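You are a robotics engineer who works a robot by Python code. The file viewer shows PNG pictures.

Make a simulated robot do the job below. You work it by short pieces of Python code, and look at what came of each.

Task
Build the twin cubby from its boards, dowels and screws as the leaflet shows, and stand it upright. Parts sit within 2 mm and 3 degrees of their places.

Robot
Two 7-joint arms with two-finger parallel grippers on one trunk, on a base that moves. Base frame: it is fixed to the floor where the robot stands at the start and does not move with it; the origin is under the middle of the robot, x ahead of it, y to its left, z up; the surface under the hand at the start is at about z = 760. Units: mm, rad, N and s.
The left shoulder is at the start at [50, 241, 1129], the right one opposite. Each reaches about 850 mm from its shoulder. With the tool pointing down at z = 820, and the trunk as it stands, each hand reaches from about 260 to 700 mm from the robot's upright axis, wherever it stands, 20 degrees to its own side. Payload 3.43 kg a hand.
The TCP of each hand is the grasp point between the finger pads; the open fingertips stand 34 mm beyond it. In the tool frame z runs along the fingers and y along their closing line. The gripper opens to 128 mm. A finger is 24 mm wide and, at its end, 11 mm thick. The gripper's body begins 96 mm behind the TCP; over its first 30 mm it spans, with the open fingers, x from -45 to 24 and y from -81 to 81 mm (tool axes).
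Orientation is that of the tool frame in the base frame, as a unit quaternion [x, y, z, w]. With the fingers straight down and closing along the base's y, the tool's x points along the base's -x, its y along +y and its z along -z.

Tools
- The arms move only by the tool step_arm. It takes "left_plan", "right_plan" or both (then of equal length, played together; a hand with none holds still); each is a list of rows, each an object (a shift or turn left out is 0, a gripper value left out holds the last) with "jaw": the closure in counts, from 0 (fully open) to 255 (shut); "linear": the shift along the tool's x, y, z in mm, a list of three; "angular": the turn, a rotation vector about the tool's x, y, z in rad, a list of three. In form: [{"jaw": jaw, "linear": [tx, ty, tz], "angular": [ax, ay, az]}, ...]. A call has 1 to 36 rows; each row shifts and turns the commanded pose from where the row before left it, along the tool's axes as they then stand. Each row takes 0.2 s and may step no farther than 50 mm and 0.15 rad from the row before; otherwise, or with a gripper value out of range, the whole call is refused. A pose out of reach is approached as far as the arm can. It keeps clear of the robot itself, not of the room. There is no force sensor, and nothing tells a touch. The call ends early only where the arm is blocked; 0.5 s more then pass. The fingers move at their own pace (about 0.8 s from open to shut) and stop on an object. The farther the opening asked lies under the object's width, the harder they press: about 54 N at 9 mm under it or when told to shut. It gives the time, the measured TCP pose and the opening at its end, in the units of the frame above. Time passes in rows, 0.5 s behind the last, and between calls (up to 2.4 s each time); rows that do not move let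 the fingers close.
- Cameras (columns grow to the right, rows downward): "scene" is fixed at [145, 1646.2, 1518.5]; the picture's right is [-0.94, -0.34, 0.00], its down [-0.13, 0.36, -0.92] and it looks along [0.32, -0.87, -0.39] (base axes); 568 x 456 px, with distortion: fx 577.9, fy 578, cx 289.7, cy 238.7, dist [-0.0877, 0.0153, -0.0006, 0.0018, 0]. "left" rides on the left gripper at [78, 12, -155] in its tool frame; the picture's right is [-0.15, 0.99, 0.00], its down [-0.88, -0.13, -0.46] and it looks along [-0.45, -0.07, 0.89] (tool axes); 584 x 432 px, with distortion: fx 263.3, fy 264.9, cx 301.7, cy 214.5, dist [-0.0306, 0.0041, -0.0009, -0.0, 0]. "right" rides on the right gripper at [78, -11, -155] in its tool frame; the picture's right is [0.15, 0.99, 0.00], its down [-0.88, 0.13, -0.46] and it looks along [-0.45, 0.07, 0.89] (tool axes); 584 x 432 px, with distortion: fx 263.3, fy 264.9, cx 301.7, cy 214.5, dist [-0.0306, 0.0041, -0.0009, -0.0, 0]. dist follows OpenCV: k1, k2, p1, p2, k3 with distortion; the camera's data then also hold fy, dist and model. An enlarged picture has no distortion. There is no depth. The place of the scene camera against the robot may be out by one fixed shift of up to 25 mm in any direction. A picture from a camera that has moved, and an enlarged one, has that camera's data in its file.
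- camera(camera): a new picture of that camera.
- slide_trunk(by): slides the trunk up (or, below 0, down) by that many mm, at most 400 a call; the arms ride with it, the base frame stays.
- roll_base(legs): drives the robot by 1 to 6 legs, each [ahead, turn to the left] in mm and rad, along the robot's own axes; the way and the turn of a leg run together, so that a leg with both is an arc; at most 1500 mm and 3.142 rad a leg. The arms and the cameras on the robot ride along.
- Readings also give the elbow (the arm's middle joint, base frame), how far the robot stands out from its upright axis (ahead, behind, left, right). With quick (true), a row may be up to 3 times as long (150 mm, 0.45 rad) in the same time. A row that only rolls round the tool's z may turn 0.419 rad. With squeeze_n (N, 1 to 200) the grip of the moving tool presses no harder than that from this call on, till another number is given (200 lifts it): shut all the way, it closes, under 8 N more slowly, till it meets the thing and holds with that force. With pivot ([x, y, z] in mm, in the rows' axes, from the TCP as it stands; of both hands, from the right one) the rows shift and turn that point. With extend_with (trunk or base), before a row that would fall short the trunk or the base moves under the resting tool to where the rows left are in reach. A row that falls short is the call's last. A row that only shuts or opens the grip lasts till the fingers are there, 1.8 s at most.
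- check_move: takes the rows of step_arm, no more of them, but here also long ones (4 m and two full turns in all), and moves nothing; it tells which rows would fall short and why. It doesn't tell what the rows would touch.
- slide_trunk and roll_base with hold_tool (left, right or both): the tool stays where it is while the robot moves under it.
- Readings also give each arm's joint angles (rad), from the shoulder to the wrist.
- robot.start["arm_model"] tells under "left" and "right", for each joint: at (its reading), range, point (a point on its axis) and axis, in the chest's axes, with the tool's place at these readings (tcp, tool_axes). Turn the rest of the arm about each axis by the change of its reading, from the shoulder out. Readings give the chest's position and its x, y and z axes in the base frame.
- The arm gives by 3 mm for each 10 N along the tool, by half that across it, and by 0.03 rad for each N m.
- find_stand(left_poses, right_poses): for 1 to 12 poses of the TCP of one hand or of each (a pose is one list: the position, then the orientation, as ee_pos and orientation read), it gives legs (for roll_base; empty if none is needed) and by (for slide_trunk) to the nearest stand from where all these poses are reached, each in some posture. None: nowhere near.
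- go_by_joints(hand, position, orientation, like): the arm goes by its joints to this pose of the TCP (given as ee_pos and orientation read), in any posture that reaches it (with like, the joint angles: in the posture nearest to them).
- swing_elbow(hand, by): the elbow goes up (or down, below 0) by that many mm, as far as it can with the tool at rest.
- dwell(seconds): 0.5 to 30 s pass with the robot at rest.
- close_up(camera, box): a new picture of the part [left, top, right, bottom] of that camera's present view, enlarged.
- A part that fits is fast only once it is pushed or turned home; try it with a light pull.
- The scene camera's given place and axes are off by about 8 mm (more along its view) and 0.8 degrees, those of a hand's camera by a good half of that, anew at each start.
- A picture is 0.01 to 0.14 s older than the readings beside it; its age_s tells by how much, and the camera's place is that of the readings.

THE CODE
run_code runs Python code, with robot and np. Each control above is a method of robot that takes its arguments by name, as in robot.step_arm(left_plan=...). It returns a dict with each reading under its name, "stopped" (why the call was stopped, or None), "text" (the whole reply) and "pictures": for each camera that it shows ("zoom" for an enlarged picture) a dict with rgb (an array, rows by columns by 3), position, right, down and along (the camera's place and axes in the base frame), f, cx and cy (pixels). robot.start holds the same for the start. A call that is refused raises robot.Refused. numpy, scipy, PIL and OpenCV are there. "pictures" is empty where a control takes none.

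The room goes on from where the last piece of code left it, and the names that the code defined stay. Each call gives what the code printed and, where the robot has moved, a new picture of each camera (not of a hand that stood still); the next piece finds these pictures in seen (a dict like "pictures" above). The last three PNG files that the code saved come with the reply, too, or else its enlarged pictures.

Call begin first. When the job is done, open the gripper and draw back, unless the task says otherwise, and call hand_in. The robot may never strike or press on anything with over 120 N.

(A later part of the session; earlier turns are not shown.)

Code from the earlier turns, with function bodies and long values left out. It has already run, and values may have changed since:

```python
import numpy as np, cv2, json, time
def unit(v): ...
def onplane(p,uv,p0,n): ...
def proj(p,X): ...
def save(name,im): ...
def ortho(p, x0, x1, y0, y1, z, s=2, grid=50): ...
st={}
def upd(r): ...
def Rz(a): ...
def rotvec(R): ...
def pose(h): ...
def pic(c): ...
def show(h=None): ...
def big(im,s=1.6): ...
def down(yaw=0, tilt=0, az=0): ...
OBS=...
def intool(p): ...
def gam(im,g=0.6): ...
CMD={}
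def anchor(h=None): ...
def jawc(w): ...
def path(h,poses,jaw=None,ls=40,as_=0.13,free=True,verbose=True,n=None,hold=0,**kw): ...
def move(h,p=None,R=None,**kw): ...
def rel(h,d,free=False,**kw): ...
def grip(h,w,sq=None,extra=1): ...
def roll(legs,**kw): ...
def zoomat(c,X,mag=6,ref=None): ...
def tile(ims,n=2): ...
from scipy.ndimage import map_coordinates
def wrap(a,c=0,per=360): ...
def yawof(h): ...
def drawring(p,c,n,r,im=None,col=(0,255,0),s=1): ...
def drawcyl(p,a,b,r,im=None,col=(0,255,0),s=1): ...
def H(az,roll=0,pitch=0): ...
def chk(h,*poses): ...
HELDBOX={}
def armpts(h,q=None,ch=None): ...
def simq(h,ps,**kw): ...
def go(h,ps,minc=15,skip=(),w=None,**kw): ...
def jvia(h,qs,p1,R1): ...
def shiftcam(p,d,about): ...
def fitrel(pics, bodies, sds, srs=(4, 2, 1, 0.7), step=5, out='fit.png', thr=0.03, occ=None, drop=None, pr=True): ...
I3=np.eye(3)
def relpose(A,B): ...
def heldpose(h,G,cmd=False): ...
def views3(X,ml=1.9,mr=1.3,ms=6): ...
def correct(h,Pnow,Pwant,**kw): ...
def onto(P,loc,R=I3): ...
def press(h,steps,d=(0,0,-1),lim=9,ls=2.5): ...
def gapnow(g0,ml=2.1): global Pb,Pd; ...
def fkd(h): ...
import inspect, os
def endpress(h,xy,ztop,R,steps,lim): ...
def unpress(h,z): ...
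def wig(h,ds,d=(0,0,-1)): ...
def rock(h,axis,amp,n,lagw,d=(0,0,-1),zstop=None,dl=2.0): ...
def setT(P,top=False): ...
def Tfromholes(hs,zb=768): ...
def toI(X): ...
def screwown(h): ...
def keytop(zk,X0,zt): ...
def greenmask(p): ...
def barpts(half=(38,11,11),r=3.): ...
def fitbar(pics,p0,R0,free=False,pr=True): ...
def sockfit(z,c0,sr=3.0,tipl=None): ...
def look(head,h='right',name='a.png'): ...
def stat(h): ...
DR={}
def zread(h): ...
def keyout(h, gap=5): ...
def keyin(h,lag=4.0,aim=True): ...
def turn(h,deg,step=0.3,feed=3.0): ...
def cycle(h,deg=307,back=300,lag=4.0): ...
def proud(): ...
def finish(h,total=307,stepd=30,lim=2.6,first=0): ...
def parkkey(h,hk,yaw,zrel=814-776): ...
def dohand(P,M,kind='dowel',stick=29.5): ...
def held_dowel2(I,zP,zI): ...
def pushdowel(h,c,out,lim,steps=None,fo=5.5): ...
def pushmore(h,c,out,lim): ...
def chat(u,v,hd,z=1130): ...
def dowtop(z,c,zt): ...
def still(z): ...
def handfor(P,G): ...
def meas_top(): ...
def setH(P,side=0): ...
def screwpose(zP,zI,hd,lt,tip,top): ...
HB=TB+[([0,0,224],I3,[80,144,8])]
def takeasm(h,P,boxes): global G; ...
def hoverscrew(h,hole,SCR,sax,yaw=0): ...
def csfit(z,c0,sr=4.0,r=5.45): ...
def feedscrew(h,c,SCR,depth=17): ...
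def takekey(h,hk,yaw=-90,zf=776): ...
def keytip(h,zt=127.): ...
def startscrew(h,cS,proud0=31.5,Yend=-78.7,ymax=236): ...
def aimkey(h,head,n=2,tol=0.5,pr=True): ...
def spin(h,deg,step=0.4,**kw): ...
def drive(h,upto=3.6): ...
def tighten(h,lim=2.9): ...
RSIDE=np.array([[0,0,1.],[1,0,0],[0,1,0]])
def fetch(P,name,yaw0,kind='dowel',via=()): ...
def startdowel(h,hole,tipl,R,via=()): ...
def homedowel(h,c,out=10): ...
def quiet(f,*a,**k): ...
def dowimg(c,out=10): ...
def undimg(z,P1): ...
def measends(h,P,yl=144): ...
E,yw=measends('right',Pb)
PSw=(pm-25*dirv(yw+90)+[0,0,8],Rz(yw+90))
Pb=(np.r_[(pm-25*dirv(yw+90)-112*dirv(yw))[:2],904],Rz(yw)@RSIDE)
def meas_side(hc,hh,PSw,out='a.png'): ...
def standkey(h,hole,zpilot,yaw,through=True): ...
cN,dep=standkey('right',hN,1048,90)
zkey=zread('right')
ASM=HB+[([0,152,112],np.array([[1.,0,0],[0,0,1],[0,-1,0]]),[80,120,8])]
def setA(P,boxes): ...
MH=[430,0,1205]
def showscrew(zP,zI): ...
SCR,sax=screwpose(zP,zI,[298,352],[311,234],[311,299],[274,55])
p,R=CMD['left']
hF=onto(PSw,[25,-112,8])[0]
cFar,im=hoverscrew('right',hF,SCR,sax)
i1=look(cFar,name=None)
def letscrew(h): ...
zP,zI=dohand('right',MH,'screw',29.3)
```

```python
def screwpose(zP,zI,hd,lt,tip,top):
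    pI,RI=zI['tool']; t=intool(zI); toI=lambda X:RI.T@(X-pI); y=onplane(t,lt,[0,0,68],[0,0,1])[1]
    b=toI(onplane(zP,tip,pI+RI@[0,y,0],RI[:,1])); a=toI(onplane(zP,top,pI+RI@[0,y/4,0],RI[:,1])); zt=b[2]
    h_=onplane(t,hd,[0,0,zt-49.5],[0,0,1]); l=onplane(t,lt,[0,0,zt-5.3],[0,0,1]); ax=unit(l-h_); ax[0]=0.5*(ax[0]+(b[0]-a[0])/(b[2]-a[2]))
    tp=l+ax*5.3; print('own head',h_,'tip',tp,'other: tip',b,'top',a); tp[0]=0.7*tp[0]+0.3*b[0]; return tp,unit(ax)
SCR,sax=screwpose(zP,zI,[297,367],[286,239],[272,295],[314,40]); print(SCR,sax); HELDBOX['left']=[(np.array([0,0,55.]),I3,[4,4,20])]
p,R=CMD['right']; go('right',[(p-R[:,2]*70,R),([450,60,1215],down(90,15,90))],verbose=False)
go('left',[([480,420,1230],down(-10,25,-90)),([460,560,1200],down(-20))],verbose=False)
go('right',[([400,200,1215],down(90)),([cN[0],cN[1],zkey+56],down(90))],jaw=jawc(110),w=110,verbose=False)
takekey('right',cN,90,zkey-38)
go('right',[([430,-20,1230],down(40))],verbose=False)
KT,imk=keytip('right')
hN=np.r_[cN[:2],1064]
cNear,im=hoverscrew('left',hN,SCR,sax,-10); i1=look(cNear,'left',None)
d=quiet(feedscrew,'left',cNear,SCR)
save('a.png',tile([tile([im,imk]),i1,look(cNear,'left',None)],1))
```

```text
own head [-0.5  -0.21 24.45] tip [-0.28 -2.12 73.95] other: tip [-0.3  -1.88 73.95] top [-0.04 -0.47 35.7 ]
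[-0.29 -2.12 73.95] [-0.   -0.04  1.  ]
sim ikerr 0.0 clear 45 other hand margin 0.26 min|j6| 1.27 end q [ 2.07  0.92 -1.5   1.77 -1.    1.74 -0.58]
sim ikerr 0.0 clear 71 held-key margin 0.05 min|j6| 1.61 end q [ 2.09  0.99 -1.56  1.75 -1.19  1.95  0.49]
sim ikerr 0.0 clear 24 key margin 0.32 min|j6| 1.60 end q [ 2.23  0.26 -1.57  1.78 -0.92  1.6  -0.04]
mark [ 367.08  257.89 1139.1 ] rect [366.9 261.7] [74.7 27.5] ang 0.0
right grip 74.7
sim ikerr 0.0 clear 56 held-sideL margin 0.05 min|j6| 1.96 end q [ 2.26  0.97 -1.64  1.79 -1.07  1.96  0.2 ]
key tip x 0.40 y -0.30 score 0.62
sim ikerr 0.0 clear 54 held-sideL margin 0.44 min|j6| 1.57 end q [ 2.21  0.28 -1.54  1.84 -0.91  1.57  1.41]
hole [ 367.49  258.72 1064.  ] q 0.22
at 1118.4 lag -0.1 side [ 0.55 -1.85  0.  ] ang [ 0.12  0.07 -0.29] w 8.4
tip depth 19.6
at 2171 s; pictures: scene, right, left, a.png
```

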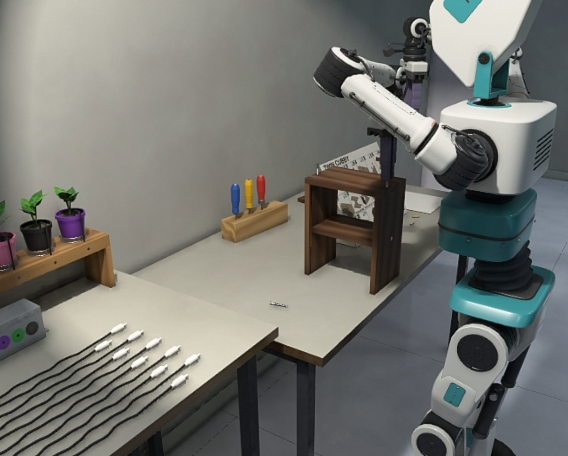

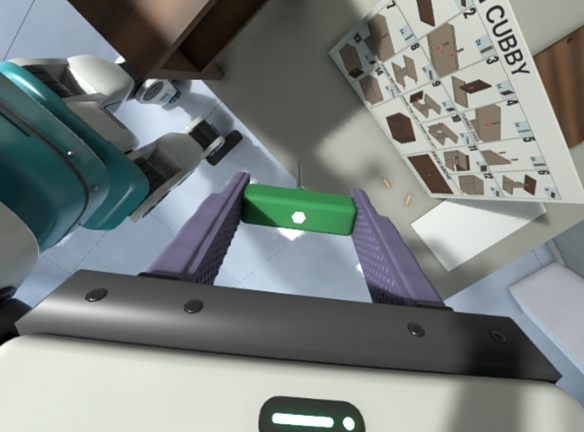

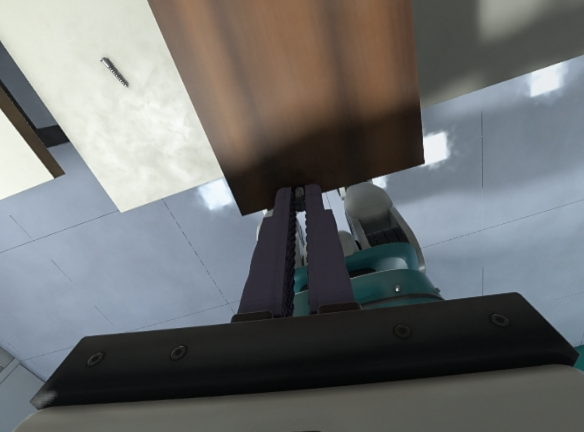

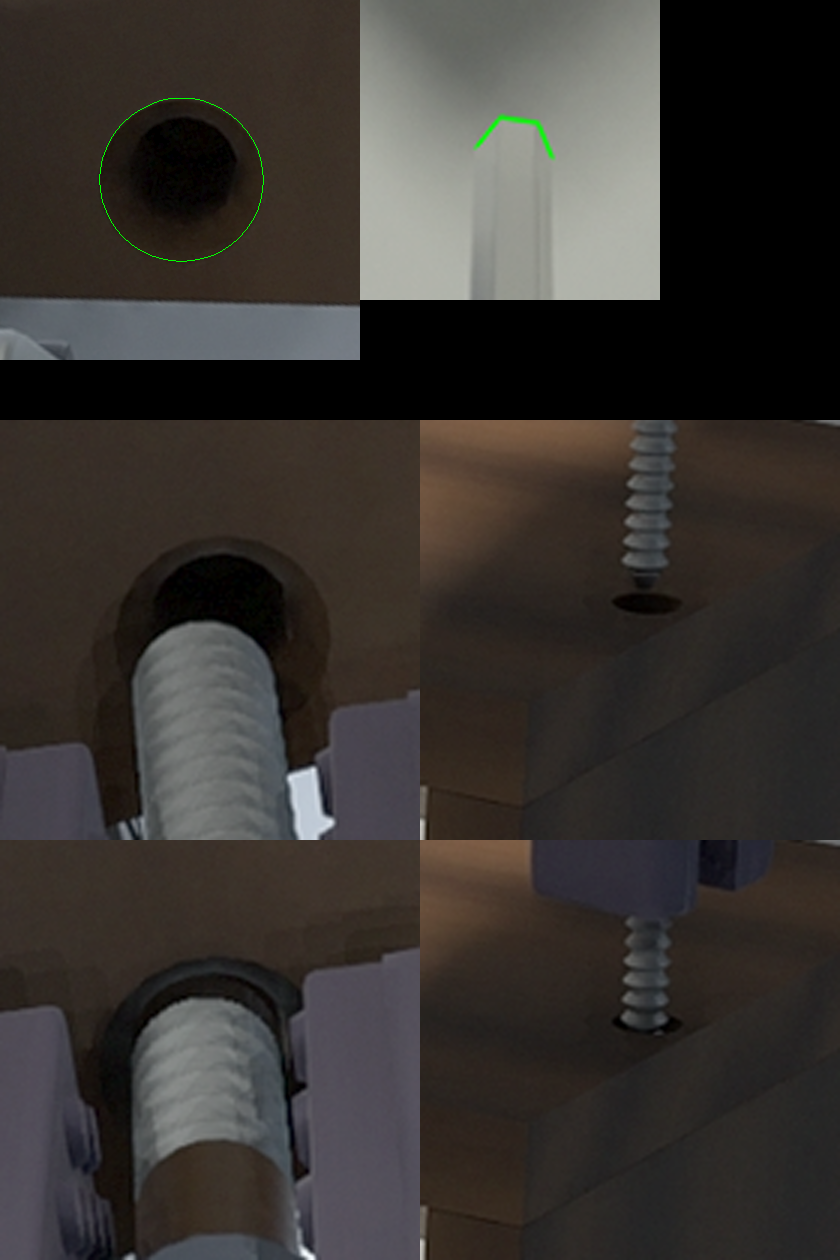

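```python
letscrew('left'); OBS.pop('scrF')
OBS['scrN']=([cNear[0],cNear[1],1080],I3,[6,6,17]); OBS['scrF']=([cFar[0],cFar[1],1080],I3,[6,6,17])
go('left',[([440,480,1170],down(-60)),([490,500,1050],H(-90,0,45))],verbose=False,jaw=jawc(50),w=50,squeeze_n=200)
roll([[0,11]])
gp=onto(Pb,[5,0,112])[0]; RL=H(-90+yw,-90)
go('left',[(gp-RL[:,2]*190+[0,0,50],H(-90,-45,15)),(gp-RL[:,2]*125,RL)],w=50)
P1,=fitrel([pic('left'),zoomat('scene',gp,4)],[(*Pb,ASM)],[[3,3,.3,.03,.03,2]],srs=(4,2,1)); print(relpose(Pb,P1))
for c in (cFar,cNear):
    print(chk('right',([c[0],c[1],1250],down(40)),([c[0],c[1],1222],down(130)),([c[0],c[1],1222],down(228)),([c[0],c[1],1222],down(130)),([c[0],c[1],1222],down(30)),([c[0],c[1],1222],down(-79))))
```

```text
left grip 30.6
sim ikerr 0.0 clear 35 scrN margin 0.19 min|j6| 1.26 end q [ 1.38  1.25 -1.36  1.75 -0.91  1.26 -1.18]
base [ 48.11 264.69  10.23] None
sim ikerr 0.0 clear 36 div margin 0.78 min|j6| 1.12 end q [ 0.83  0.53 -1.33  1.08 -0.34  1.23 -0.46]
left at [485.4  360.88 904.1 ] err [-3.26  0.7  -0.1 ] [ 0.1  -0.15 -0.02] w 50.7 t 2182.6
fitrel n [383, 347] inl 0.89 cams [[-0.1, -0.0, -0.1], [6.7, 5.3, -5.9]]
(array([-0.63,  0.03,  0.4 ]), array([-0.01,  0.04,  0.01]))
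every row is in reach
every row is in reach
at 2183 s; pictures: scene, right, left, fit.png
```

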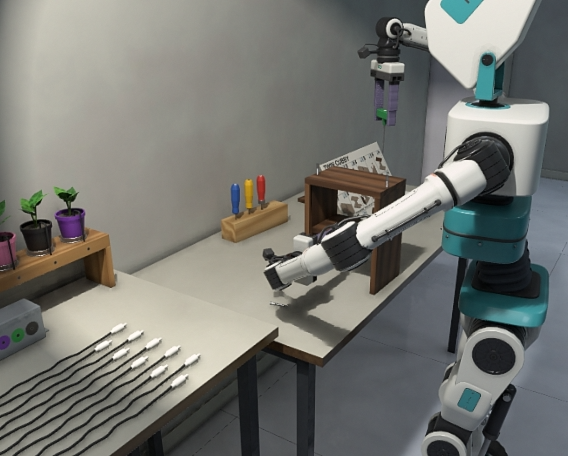

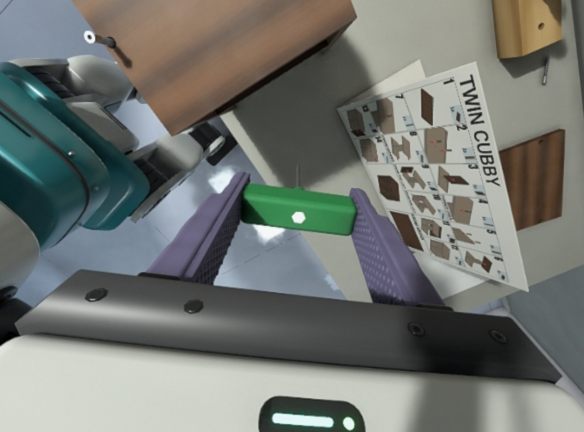

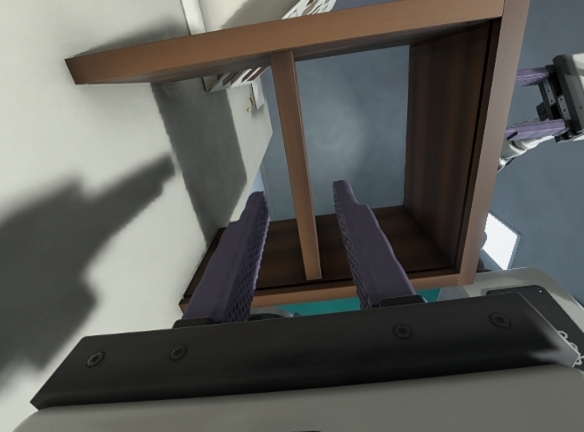

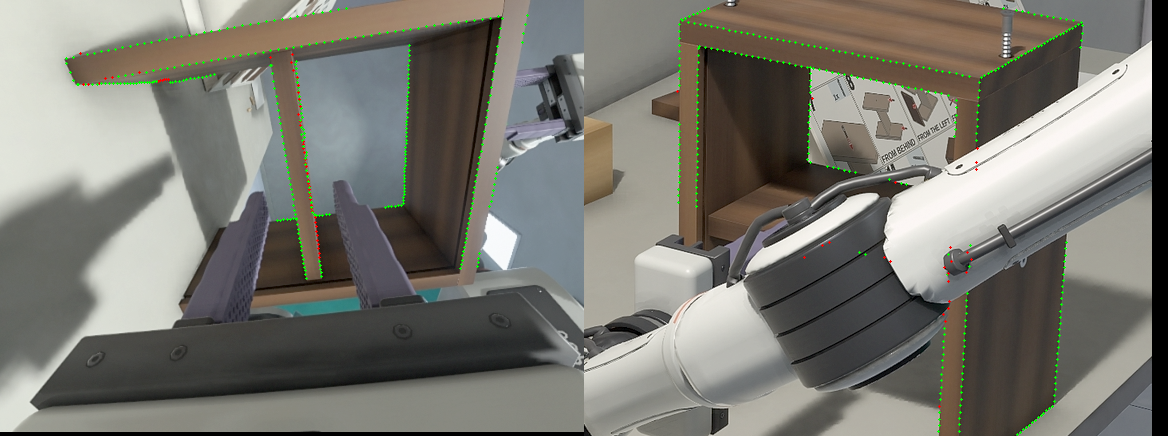

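```python
anchor('left'); go('left',[(gp,RL)],skip=('div',),ls=20,w=50,minc=10); w=grip('left',0,200,2)
G=(CMD['left'][1].T@(Pb[0]-CMD['left'][0]),CMD['left'][1].T@Pb[1])
OBS.pop('scrF')
go('right',[([520,150,1255],down(30)),([cFar[0],cFar[1],1250],down(0))],verbose=False)
startscrew('right',cFar,Yend=-68.7,ymax=244)
```

```text
sim ikerr 0.0 clear 60 top margin 0.74 min|j6| 0.95 end q [ 0.88  0.34 -1.5   1.13 -0.23  0.95 -0.51]
left at [477.54 236.27 903.8 ] err [1.71 0.34 0.2 ] [-0.07 -0.09 -0.1 ] w 50.7 t 2184.8
left grip 15.6
sim ikerr 0.0 clear 56 held-sideL margin 0.15 min|j6| 1.84 end q [ 2.17  0.2  -1.79  0.9  -1.05  1.86  0.9 ]
head [ 593.53  256.19 1090.81] [0.41 0.41] hex [np.float64(8.5), np.float64(7.9)] q [np.float32(0.92), np.float32(0.59)]
Traceback (most recent call last):
  File "code224", line 5, in <module>
    startscrew('right',cFar,Yend=-68.7,ymax=244)
    ~~~~~~~~~~^^^^^^^^^^^^^^^^^^^^^^^^^^^^^^^^^^
  File "code193", line 9, in startscrew
    if abs(X[2]-cS[2]-proud0)>3.5: save('a.png',tile([s[4] for s in S])); raise RuntimeError('head height odd')
                                                                          ^^^^^^^^^^^^^^^^^^^^^^^^^^^^^^^^^^^^^
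RuntimeError: head height odd
at 2196 s; pictures: scene, right, left, a.png
```

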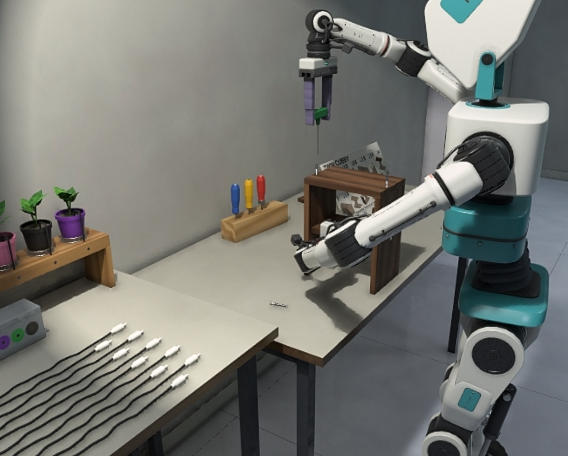

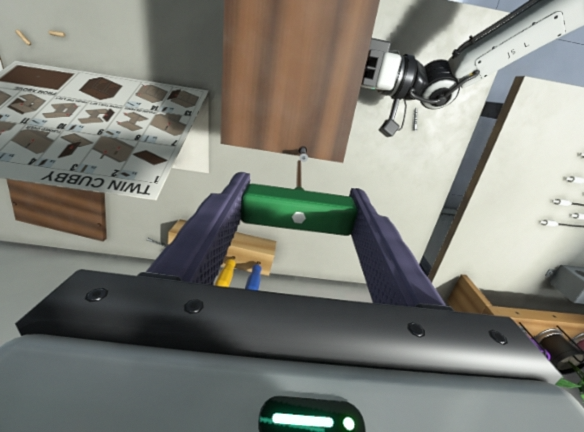

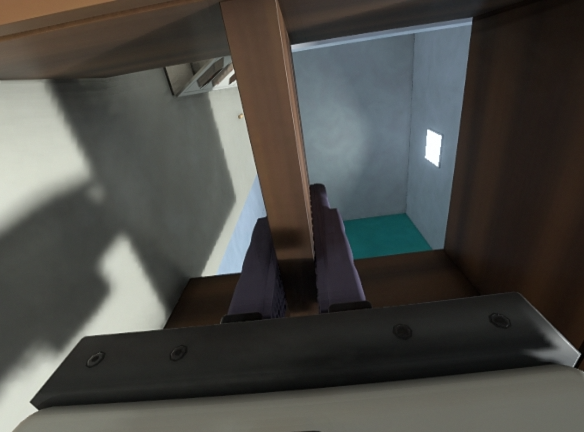

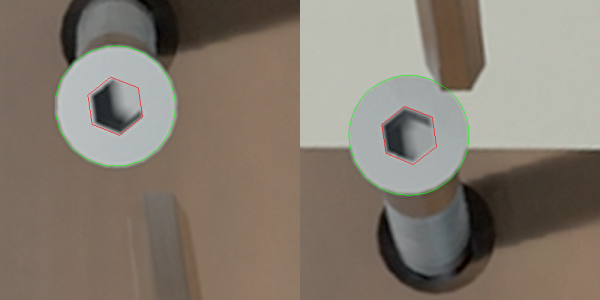

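```python
s=zoomat('scene',cFar+[0,0,25],6); im=gam(s['rgb'],0.7); im=drawring(s,cFar+[0,0,31.5],[0,0,1],5,im); im=drawring(s,cFar,[0,0,1],5.4,im,(255,0,0))
p,R=pose('right'); im=drawring(s,p+R@KT,[0,0,1],2.2,im,(0,0,255))
u=proj(s,cFar+[0,0,28]).astype(int); save('a.png',big(im[u[1]-85:u[1]+85,u[0]-60:u[0]+60],5))
```

```text
at 2196 s; pictures: a.png
```

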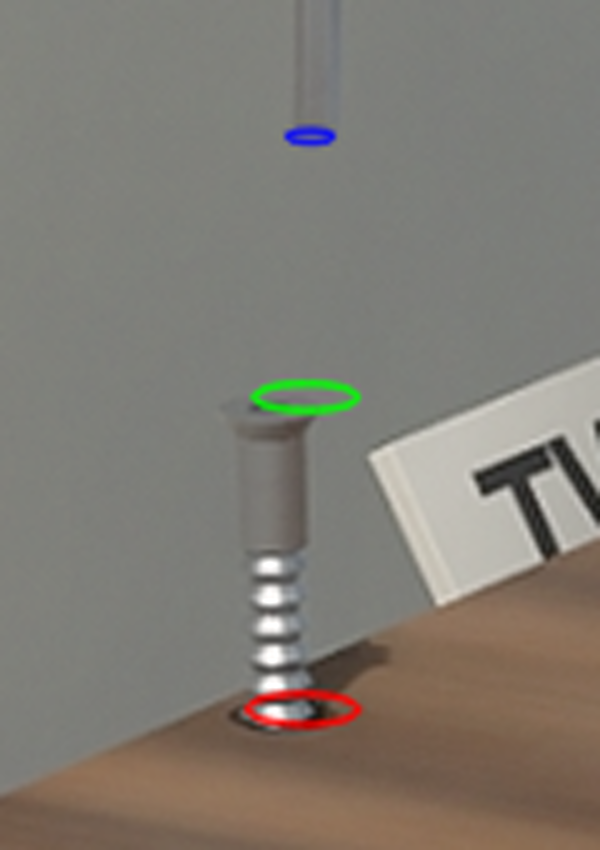

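```python
def startscrew(h,cS,proud0=30.8,Yend=-78.7,ymax=236,views=(0,180)):
    head=np.r_[cS[:2],cS[2]+proud0]
    move(h,[cS[0],cS[1],head[2]+KT[2]+26],None,verbose=False); Z=[]; S=[]; y=wrap(yawof(h),(Yend+ymax)/2)
    for yw in views:
        spin(h,yw-y); y=yw; upd(robot.dwell(seconds=0.6)); z=zoomat(h,head,6); Z.append(z); S.append(sockfit(z,head,4.5))
    X=np.mean([s[0] for s in S],0); a=np.degrees(np.angle(sum(s[3]*np.exp(6j*np.radians(s[1])) for s in S)))/6
    print('head',[s[0] for s in S],'hex',[round(float(s[1]),1) for s in S],'q',[round(float(s[2]),2) for s in S])
    head=X; Y0=ymax-((ymax-(a-90))%60)
    spin(h,Y0-y); move(h,[head[0],head[1],head[2]+KT[2]+6],None,ls=10,free=False,verbose=False)
    DR.update(zin=head[2]+KT[2]-2.7,head=head,face=cS[2]); dz=keyin(h,3.5); print('Y0 %.0f seat %+.1f'%(Y0,dz),'off',DR['off'])
    i1=look(head,h,None); d=np.r_[cS[:2]-head[:2],0]; d*=min(0.8,1.8/max(np.linalg.norm(d),1e-3)); wig(h,[d]); DR['head']=head+d
    e,a=turn(h,Y0-Yend); DR['zin']=zread(h); print('z %.1f proud %.1f twist %.2f'%(DR['zin'],proud(),a[2]))
    save('a.png',tile([tile([cv2.resize(s[4],(420,420)) for s in S]),i1,look(DR['head'],h,None)],1))
cFar=np.array([591.9,254.0,1064])
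startscrew('right',cFar,Yend=-68.7,ymax=244,views=(180,90))
```

```text
head [array([ 592.62,  256.52, 1094.8 ]), array([ 593.06,  256.76, 1094.8 ])] hex [8.5, 9.0] q [0.59, 0.87]
Y0 219 seat +0.2 off [-0.06 -0.39  0.  ]
cmd [ 591.99  258.1  1215.6 ] at [ 593.22  258.12 1218.2 ] lag 2.6 side [-1.23 -0.02  0.  ] ang [-0.09  0.33  0.3 ]
z 1216.7 proud 28.4 twist -0.22
at 2220 s; pictures: scene, right, a.png
```

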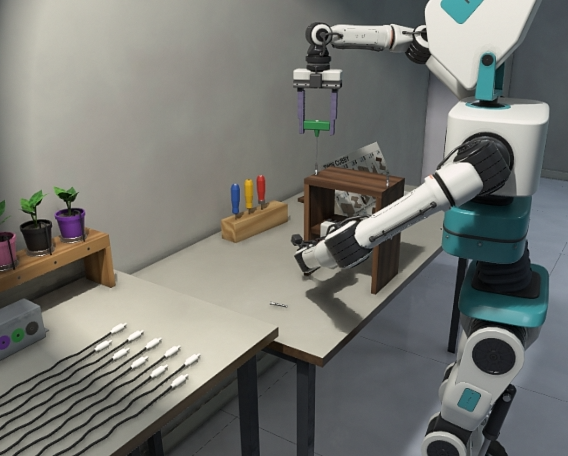

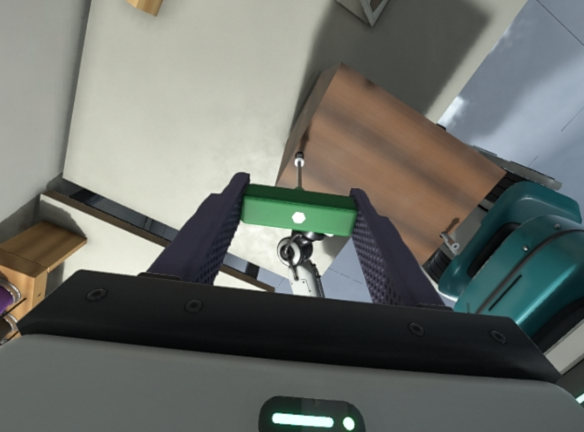

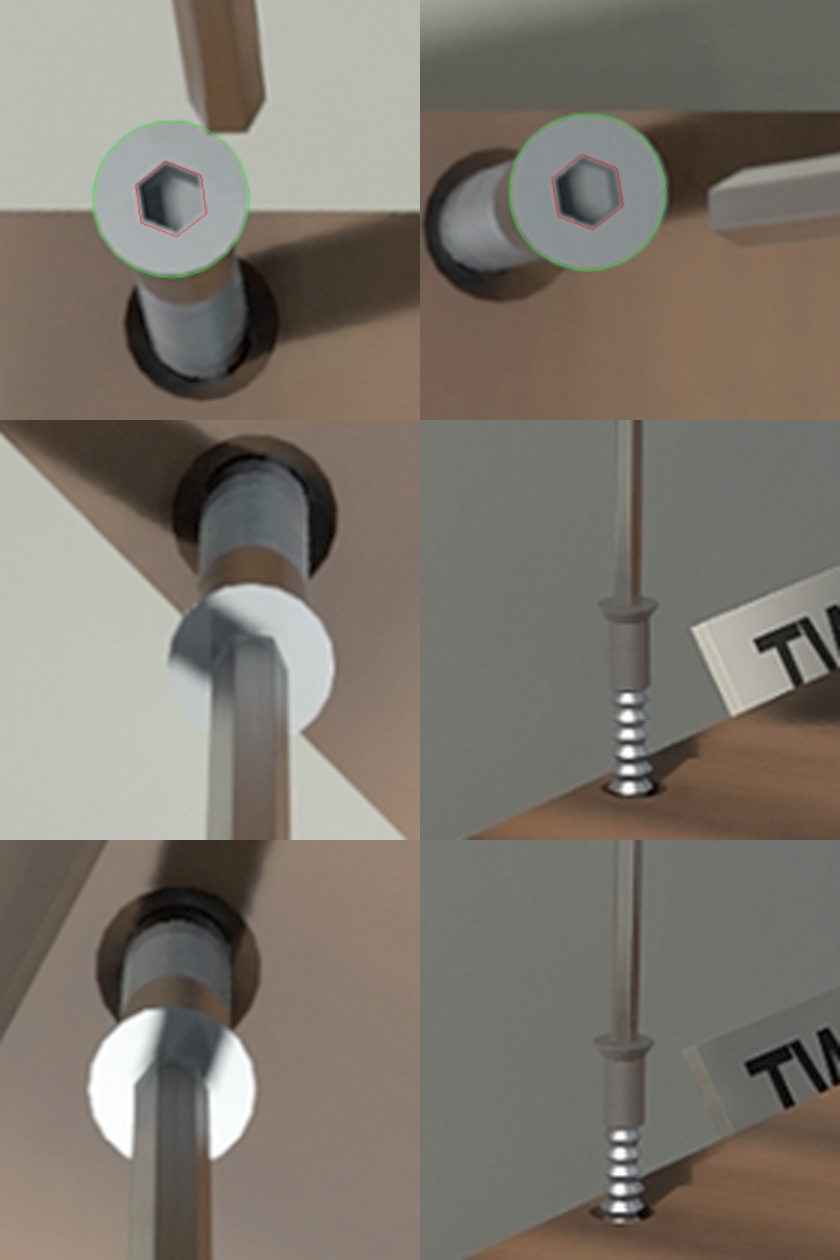

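```python
drive('right'); look(DR['head']-[0,0,2]); show('left')
```

```text
time_s: 2225.6
left_ee_pos: [522.1, 112.1, 903.8]
left_orientation: [0.7, -0.093, -0.093, 0.702]
left_gripper_width: 15.6
left_joint angles: [0.96, 0.342, -1.648, 1.14, -0.056, 0.934, -0.607]
left_elbow: [428.7, 550.0, 1050.0]
right_ee_pos: [637.1, 103.6, 1223.7]
right_orientation: [-0.313, 0.95, -0
Traceback (most recent call last):
  File "code227", line 1, in <module>
    drive('right'); look(DR['head']-[0,0,2]); show('left')
    ~~~~~^^^^^^^^^
  File "code194", line 15, in drive
    z0=DR['zin']; cycle(h); miss=miss+1 if DR['zin']>z0-1.0 else 0
                  ~~~~~^^^
  File "code160", line 20, in cycle
    keyout(h); spin(h,back); dz=keyin(h,lag)
               ~~~~^^^^^^^^
  File "code194", line 10, in spin
    if r.get('stopped') or 'short' in r['text']: print(r['text'][:300]); anchor(h); raise RuntimeError('spin stopped')
                                                                                    ^^^^^^^^^^^^^^^^^^^^^^^^^^^^^^^^^^
RuntimeError: spin stopped
at 2226 s; pictures: scene, right
```

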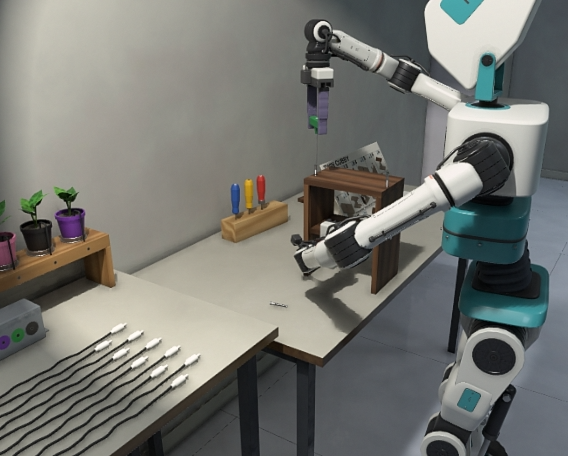

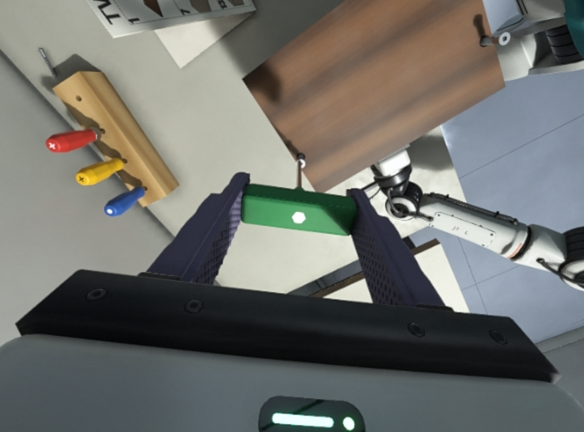

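```python
show('right'); y=wrap(yawof('right'),180); print(y)
move('right',None,down(y),free=False,verbose=False)
spin('right',178.3-y); print(keyin('right'),DR['off'])
e,a=turn('right',272); DR['zin']=0.5*(zread('right')+DR['zin']-265/120); print(a,st['right_joint angles'],proud())
drive('right'); look(DR['head']-[0,0,2]); show('left')
```

```text
right p [ 591.77  257.75 1223.7 ] z [0.003, -0.001, -1.0] y [-0.775, 0.632, -0.003] w 74.7 q [1.925, 0.227, -1.351, 0.99, -1.433, 2.005, -3.014] elb [ 431.   37. 1331.]
230.771475029175
2.5 [-4.61 -3.64  0.  ]
[ 0.13  0.34 -0.18] [2.323, 0.134, -2.236, 0.993, -0.689, 1.621, 2.433] 28.595833333333303
off [-0.49 -0.64] seat -3.7 z 1210.7 (exp 1214.4) side [ 1.28 -0.22] twist -0.18 j7 2.47 proud 22.4
off [0.42 0.99] seat -3.5 z 1204.7 (exp 1208.2) side [1.3  0.14] twist -0.18 j7 2.45 proud 16.4
off [-0.29  1.31] seat -3.6 z 1197.7 (exp 1202.2) side [-0.56 -0.69] twist 0.07 j7 2.47 proud 9.4
off [ 0.56 -4.21] seat -4.1 z 1190.9 (exp 1195.2) side [ 0.02 -0.8 ] twist 0.14 j7 2.48 proud 2.6
left p [479.01 237.37 903.6 ] z [-0.016, -1.0, 0.003] y [0.001, 0.003, 1.0] w 15.6 q [0.956, 0.339, -1.649, 1.133, -0.056, 0.939, -0.611] elb [ 279.  639. 1051.]
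at 2322 s; pictures: scene, right, a.png
```

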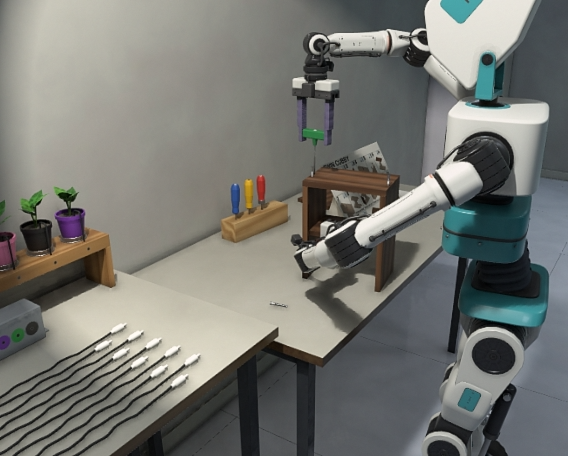

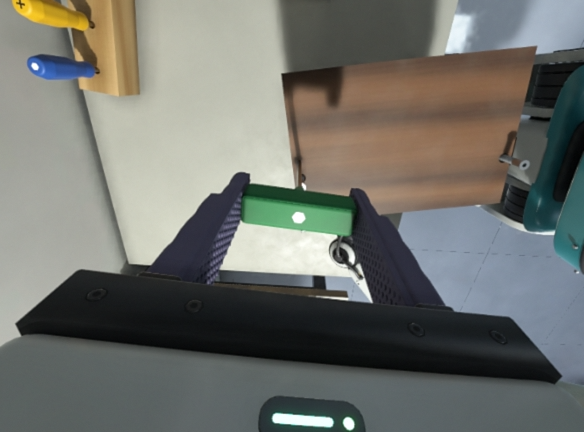

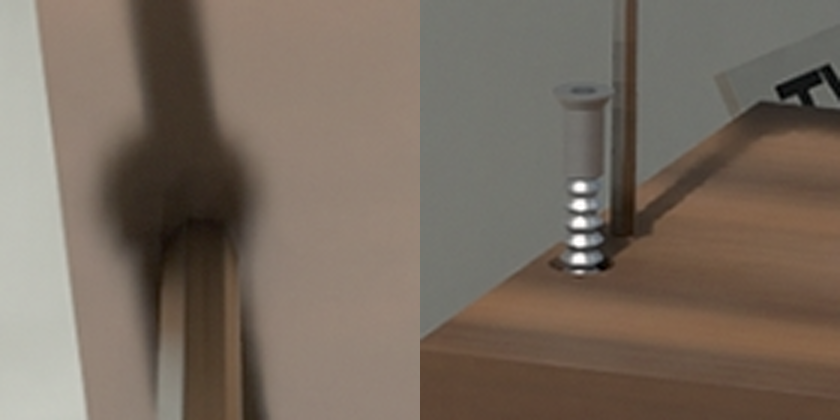

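```python
rel('right',[0,0,62],ls=6,verbose=False); upd(robot.dwell(seconds=1)); show()
p0=pic('right'); zs=zoomat('scene',gp+[0,0,20],3.6)
best=None
for dy in (-12,-8,8,12):
    c=gp.copy(); P0=(c+Rz(dy)@(Pb[0]-c),Rz(dy)@Pb[1])
    P1,=fitrel([p0,zs],[(*P0,ASM)],[[8,8,.3,.03,.03,6]],srs=(12,8,4,2,1),out='fit%d.png'%dy); print(dy,P1[0],np.degrees(rotvec(P1[1]@RSIDE.T)))
KT2,im=keytip('right'); save('a.png',im)
```

```text
left p [479.33 237.35 903.6 ] z [-0.014, -1.0, 0.0] y [0.0, 0.0, 1.0] w 15.6 q [0.958, 0.339, -1.649, 1.133, -0.056, 0.935, -0.609] elb [ 279.  638. 1050.]
right p [ 596.24  261.27 1252.  ] z [0.0, 0.0, -1.0] y [-0.998, 0.064, 0.0] w 74.7 q [2.307, 0.101, -2.173, 0.852, -0.719, 1.737, 2.409] elb [ 379.   62. 1422.]
base [ 48.11 264.69  10.23] chest z 1223.0 out [608.0, 280.0, 391.0, 331.0]
fitrel n [52, 227] inl 0.27 cams [[0.4, -0.5, -0.5], [-37.9, 59.6, 21.1]]
-12 [362.05 243.58 904.04] [ 0.01 -0.01 -8.59]
fitrel n [113, 348] inl 0.34 cams [[0.3, 0.0, -0.9], [-38.0, 32.9, -2.8]]
-8 [380.41 216.52 904.12] [0.02 0.   6.36]
fitrel n [133, 429] inl 0.91 cams [[-0.2, 0.0, -0.3], [5.7, 3.9, -4.9]]
8 [378.28 210.25 904.05] [ 0.01 -0.   11.75]
fitrel n [133, 429] inl 0.91 cams [[-0.1, -0.0, -0.3], [5.5, 3.7, -4.9]]
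12 [378.31 210.09 904.05] [ 0.01 -0.   11.76]
key tip x 0.50 y 0.00 score 1.70
at 2329 s; pictures: scene, right, fit8.png, fit12.png, a.png
```

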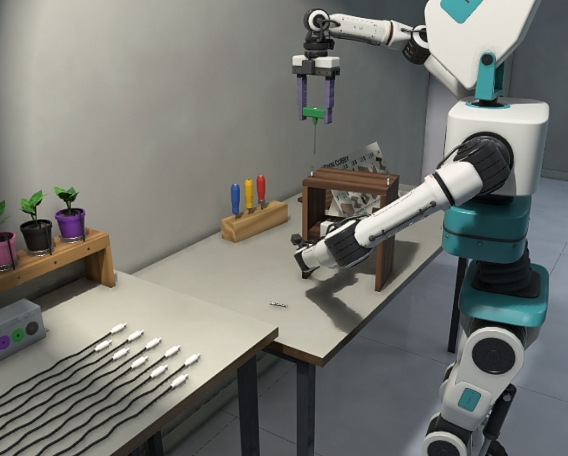

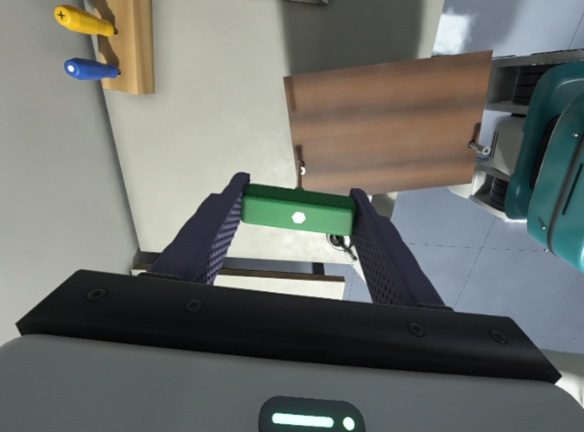

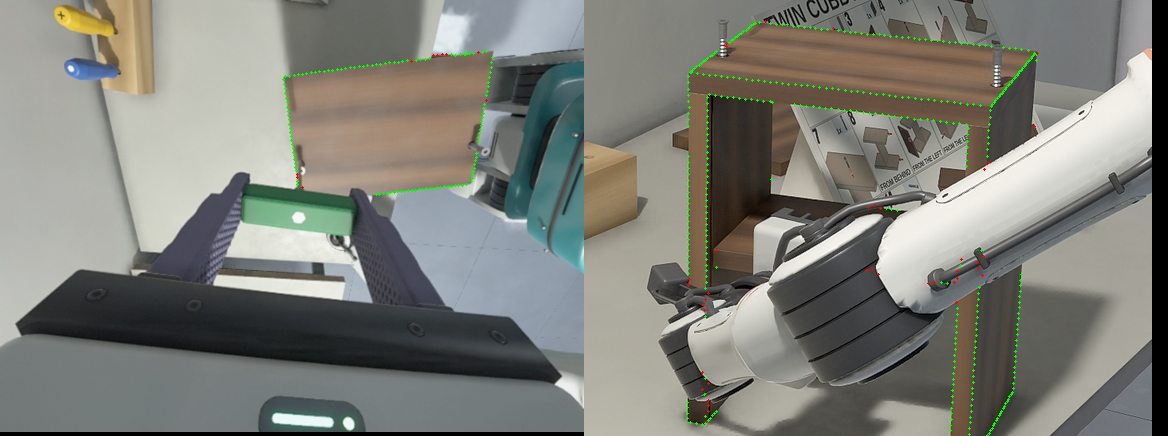

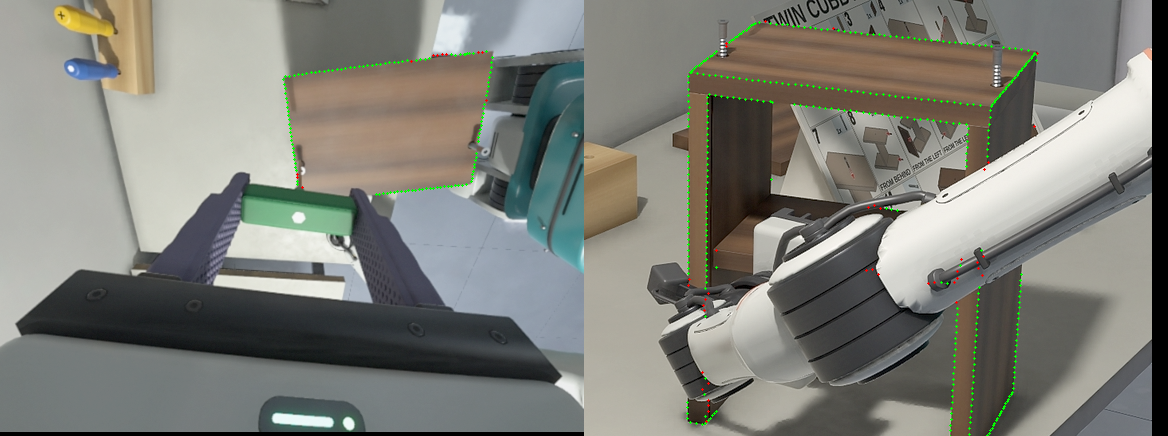

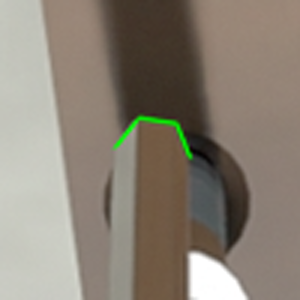

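```python
KT=KT2; Pb=(np.r_[P1[0][:2],904],Rz(11.75)@RSIDE); setA(Pb,ASM)
for k in ('scrN','scrF'): OBS.pop(k,None)
go('right',[([500,100,1260],down(0))],verbose=False)
grip('left',56,extra=2); anchor('left'); p,R=CMD['left']
go('left',[(p-R[:,2]*140,R)],skip=('div',),minc=10,ls=25,verbose=False)
gp2=onto(Pb,[20,78,0])[0]; RL2=H(-90+11.75,0); print(gp2)
go('left',[(p-R[:,2]*175+[-40,0,40],H(-85,-45)),(gp2-RL2[:,2]*125,RL2)],w=56)
P1,=fitrel([pic('left')],[(*Pb,ASM)],[[3,3,.3,.03,.03,2]],srs=(4,2,1)); print(relpose(Pb,P1))
simq('left',[(gp2,RL2)],w=56,skip=('bottom',))
```

```text
sim ikerr 0.0 clear 59 held-sideL margin 0.04 min|j6| 1.97 end q [ 2.26  0.78 -1.64  1.59 -1.05  1.97  1.08]
left grip 55.7
sim ikerr 0.0 clear 63 table margin 0.76 min|j6| 1.25 end q [ 0.9   0.56 -1.48  1.06 -0.21  1.25 -0.53]
[374.24 229.67 982.  ]
sim ikerr 0.0 clear 37 bottom margin 0.47 min|j6| 0.67 end q [ 0.25  0.97 -0.88  2.05 -0.59  0.67 -1.82]
left at [350.74 351.11 982.4 ] err [-1.96  0.94 -0.4 ] [-0.01  0.29 -0.43] w 55.7 t 2341.5
fitrel n [469] inl 0.96 cams [[-0.1, -0.0, -0.3]]
(array([-0.24,  0.04,  1.68]), array([-0.01,  1.04,  0.01]))
sim ikerr 0.0 clear 54 sideL margin 0.53 min|j6| 0.33 end q [ 0.58  0.67 -1.29  1.98 -0.66  0.33 -1.75]
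at 2341 s; pictures: scene, right, left, fit.png
```

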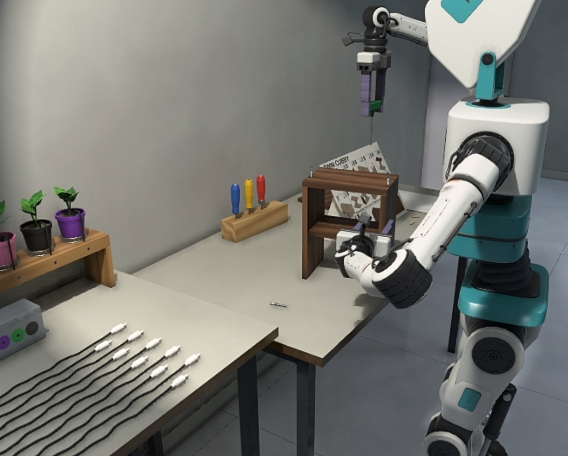

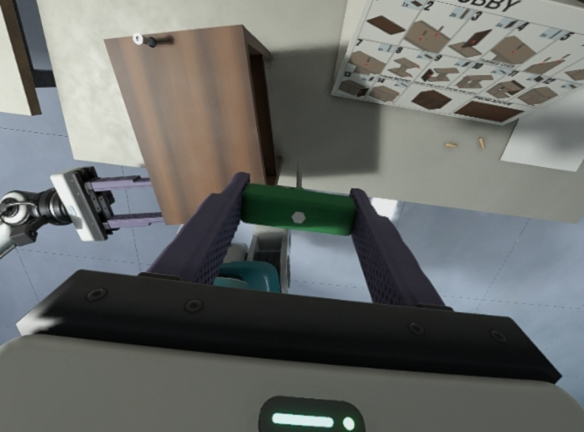

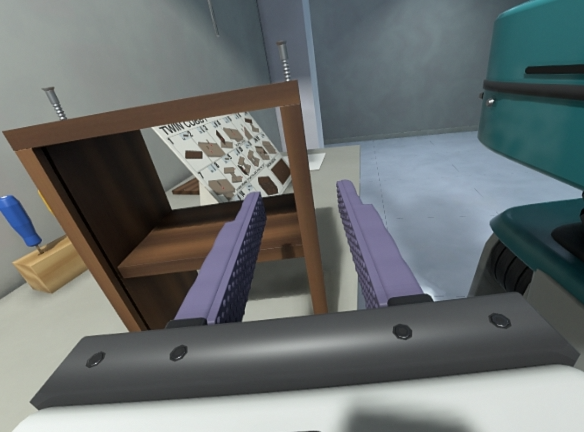

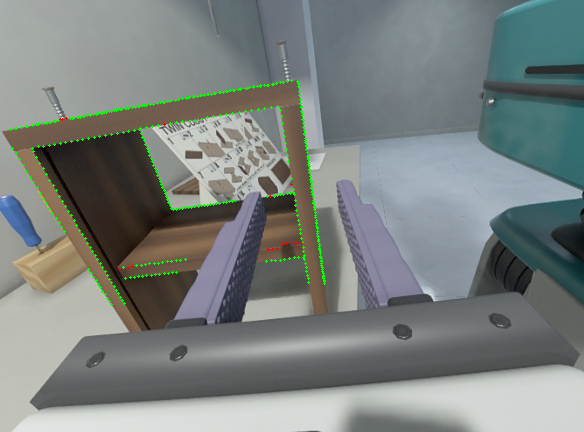

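```python
Pb=(np.r_[(Pb[0][:2]+P1[0][:2])/2,904],Rz(12.2)@RSIDE); gp2=onto(Pb,[20,78,0])[0]; RL2=H(-90+12.2,0)
go('left',[(gp2,RL2)],skip=('bottom',),ls=20,w=56,minc=10); w=grip('left',0,200,2)
G=(CMD['left'][1].T@(Pb[0]-CMD['left'][0]),CMD['left'][1].T@Pb[1])
ctr=onto(Pb,[0,0,112])[0]; ps=[]
for k in (1,2,3):
    y_=12.2-k*15.2/3; R=Rz(y_)@RSIDE; ps.append(handfor((ctr+np.array([-2,-2,0])*k-R@[0,0,112],R),G))
path('left',ps,as_=0.03,ls=6,free=False); upd(robot.dwell(seconds=0.5))
Pi=heldpose('left',G); P1,=fitrel([pic('right'),zoomat('scene',ctr,3.6)],[(*Pi,ASM)],[[3,3,.3,.03,.03,2]],srs=(5,3,1.5,1)); print(relpose(Pi,P1))
Pb=(np.r_[P1[0][:2],904],P1[1]); setA(Pb,ASM); cFar=onto(Pb,[25,160,224])[0]; cNear=onto(Pb,[25,160,0])[0]; print(cFar,cNear)
src='''
def sockfit2(z,c0,sr,tipxy=None):
    # head ring only; rays near the key's shaft are left out
    s=20; W=8+sr; c0=np.array(c0,float)
    im=ortho(z,c0[0]-W,c0[0]+W,c0[1]-W,c0[1]+W,c0[2],s,0); f=np.log(cv2.GaussianBlur(im.astype(np.float32),(0,0),2.5)+10)
    def samp(Q): return np.stack([map_coordinates(f[...,k],[(c0[0]+W-Q[...,0])*s,(c0[1]+W-Q[...,1])*s],order=1,mode='nearest') for k in range(3)],-1)
    th=np.radians(np.arange(0,360,6.)); D=np.c_[np.cos(th),np.sin(th)]; D=D[D@z['tool'][1][:2,0]>-0.72]
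    def score(C):
        a,b,c_,d=[samp(C[:,None]+r*D) for r in (4.2,4.7,5.3,5.8)]; n=lambda x:np.linalg.norm(x,axis=-1)
        return (np.minimum(n(b-c_),0.15)-np.minimum(n(a-b),0.15)).mean(1)/0.15
    c=c0[:2].copy()
    for rng,stp in ((sr,0.15),(0.25,0.05)):
        g=np.arange(-rng,rng+1e-6,stp); C=c+np.array([[a,b] for a in g for b in g]); sc=score(C); c=C[sc.argmax()]
    im=gam(im,0.7); Q=c+5*np.c_[np.cos(th),np.sin(th)]; cv2.polylines(im,[np.round(np.c_[(c0[1]+W-Q[:,1])*s,(c0[0]+W-Q[:,0])*s]).astype(np.int32)],True,(0,255,0),1)
    return np.r_[c,c0[2]],float(sc.max()),cv2.resize(im,(240,240),interpolation=cv2.INTER_AREA)
def aimkey(h,head,n=2,tol=0.5,pr=True):
    tot=np.zeros(3)
    for k in range(n+1):
        upd(robot.dwell(seconds=0.5)); z=zoomat(h,head,6); p,R=z['tool']; tip=p+R@KT
        if tip[2]-head[2]<2: raise RuntimeError('key too low to aim')
        c,q,im=sockfit2(z,np.r_[tip[:2],head[2]],3.0); d=c-tip; d[2]=0; DR['im']=im; DR['q']=q
        if pr: print('sock',c,'q %.2f'%q,'off',d[:2],'gap %.1f'%(tip[2]-head[2]))
        if q<0.45 or np.linalg.norm(tot+d)>3.6: save('a.png',big(im,2)); raise RuntimeError('head not seen well: q %.2f off %s'%(q,d))
        if np.linalg.norm(d)<0.5 or k==n: return c,d,z
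        rel(h,0.7*d+[0,0,3],ls=10,verbose=False); rel(h,[0,0,-3],ls=10,verbose=False); tot+=0.7*d
def cycle(h,deg=307,back=300,lag=4.0):
    keyout(h); spin(h,back); dz=keyin(h,lag)
    if dz<-2.6: raise RuntimeError('key went too deep: %.1f'%dz)
    e,a=turn(h,deg); zn=zread(h); ex=DR['zin']-3.0*(deg-7)/360
    print('off',DR['off'][:2],'q %.2f'%DR['q'],'seat %+.1f'%dz,'z %.1f (exp %.1f)'%(zn,ex),'side',e[:2],'twist %.2f'%a[2],'j7 %.2f'%st[h+'_joint angles'][6],end=' ')
    if abs(zn-ex)>2.3: raise RuntimeError('height not as expected')
    DR['zin']=0.6*ex+0.4*zn; print('proud %.1f'%proud())
'''
open('/workdir/lib32.py','w').write(src+inspect.getsource(startscrew)+inspect.getsource(screwpose)+inspect.getsource(standkey)+inspect.getsource(meas_side)+inspect.getsource(measends)); exec(src)
s=zoomat('scene',cFar+[0,0,15],6); im=gam(s['rgb'],0.7); im=drawring(s,cFar+[0,0,28],[0,0,1],5,im); im=drawring(s,cFar,[0,0,1],5.4,im,(255,0,0))
u=proj(s,cFar+[0,0,15]).astype(int); save('a.png',big(im[u[1]-55:u[1]+55,u[0]-45:u[0]+45],5))
```

```text
sim ikerr 0.0 clear 54 sideL margin 0.53 min|j6| 0.32 end q [ 0.58  0.67 -1.29  1.98 -0.66  0.32 -1.75]
left at [374.05 230.12 982.4 ] err [ 0.88 -0.43 -0.4 ] [ 0.   -0.    0.19] w 55.7 t 2343.4
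left grip 16.1
left at [372.08 253.25 981.4 ] err [-0.58  0.69  0.78] [ 0.34  0.03 -1.17] w 16.0 t 2347.3
fitrel n [257, 439] inl 0.82 cams [[-0.0, -0.0, -0.2], [2.1, 6.4, -16.6]]
(array([-0.87,  0.04,  0.11]), array([0.  , 0.21, 0.02]))
[ 596.22  250.31 1064.05] [ 372.35  257.96 1063.8 ]
at 2349 s; pictures: scene, left, fit.png, a.png
```

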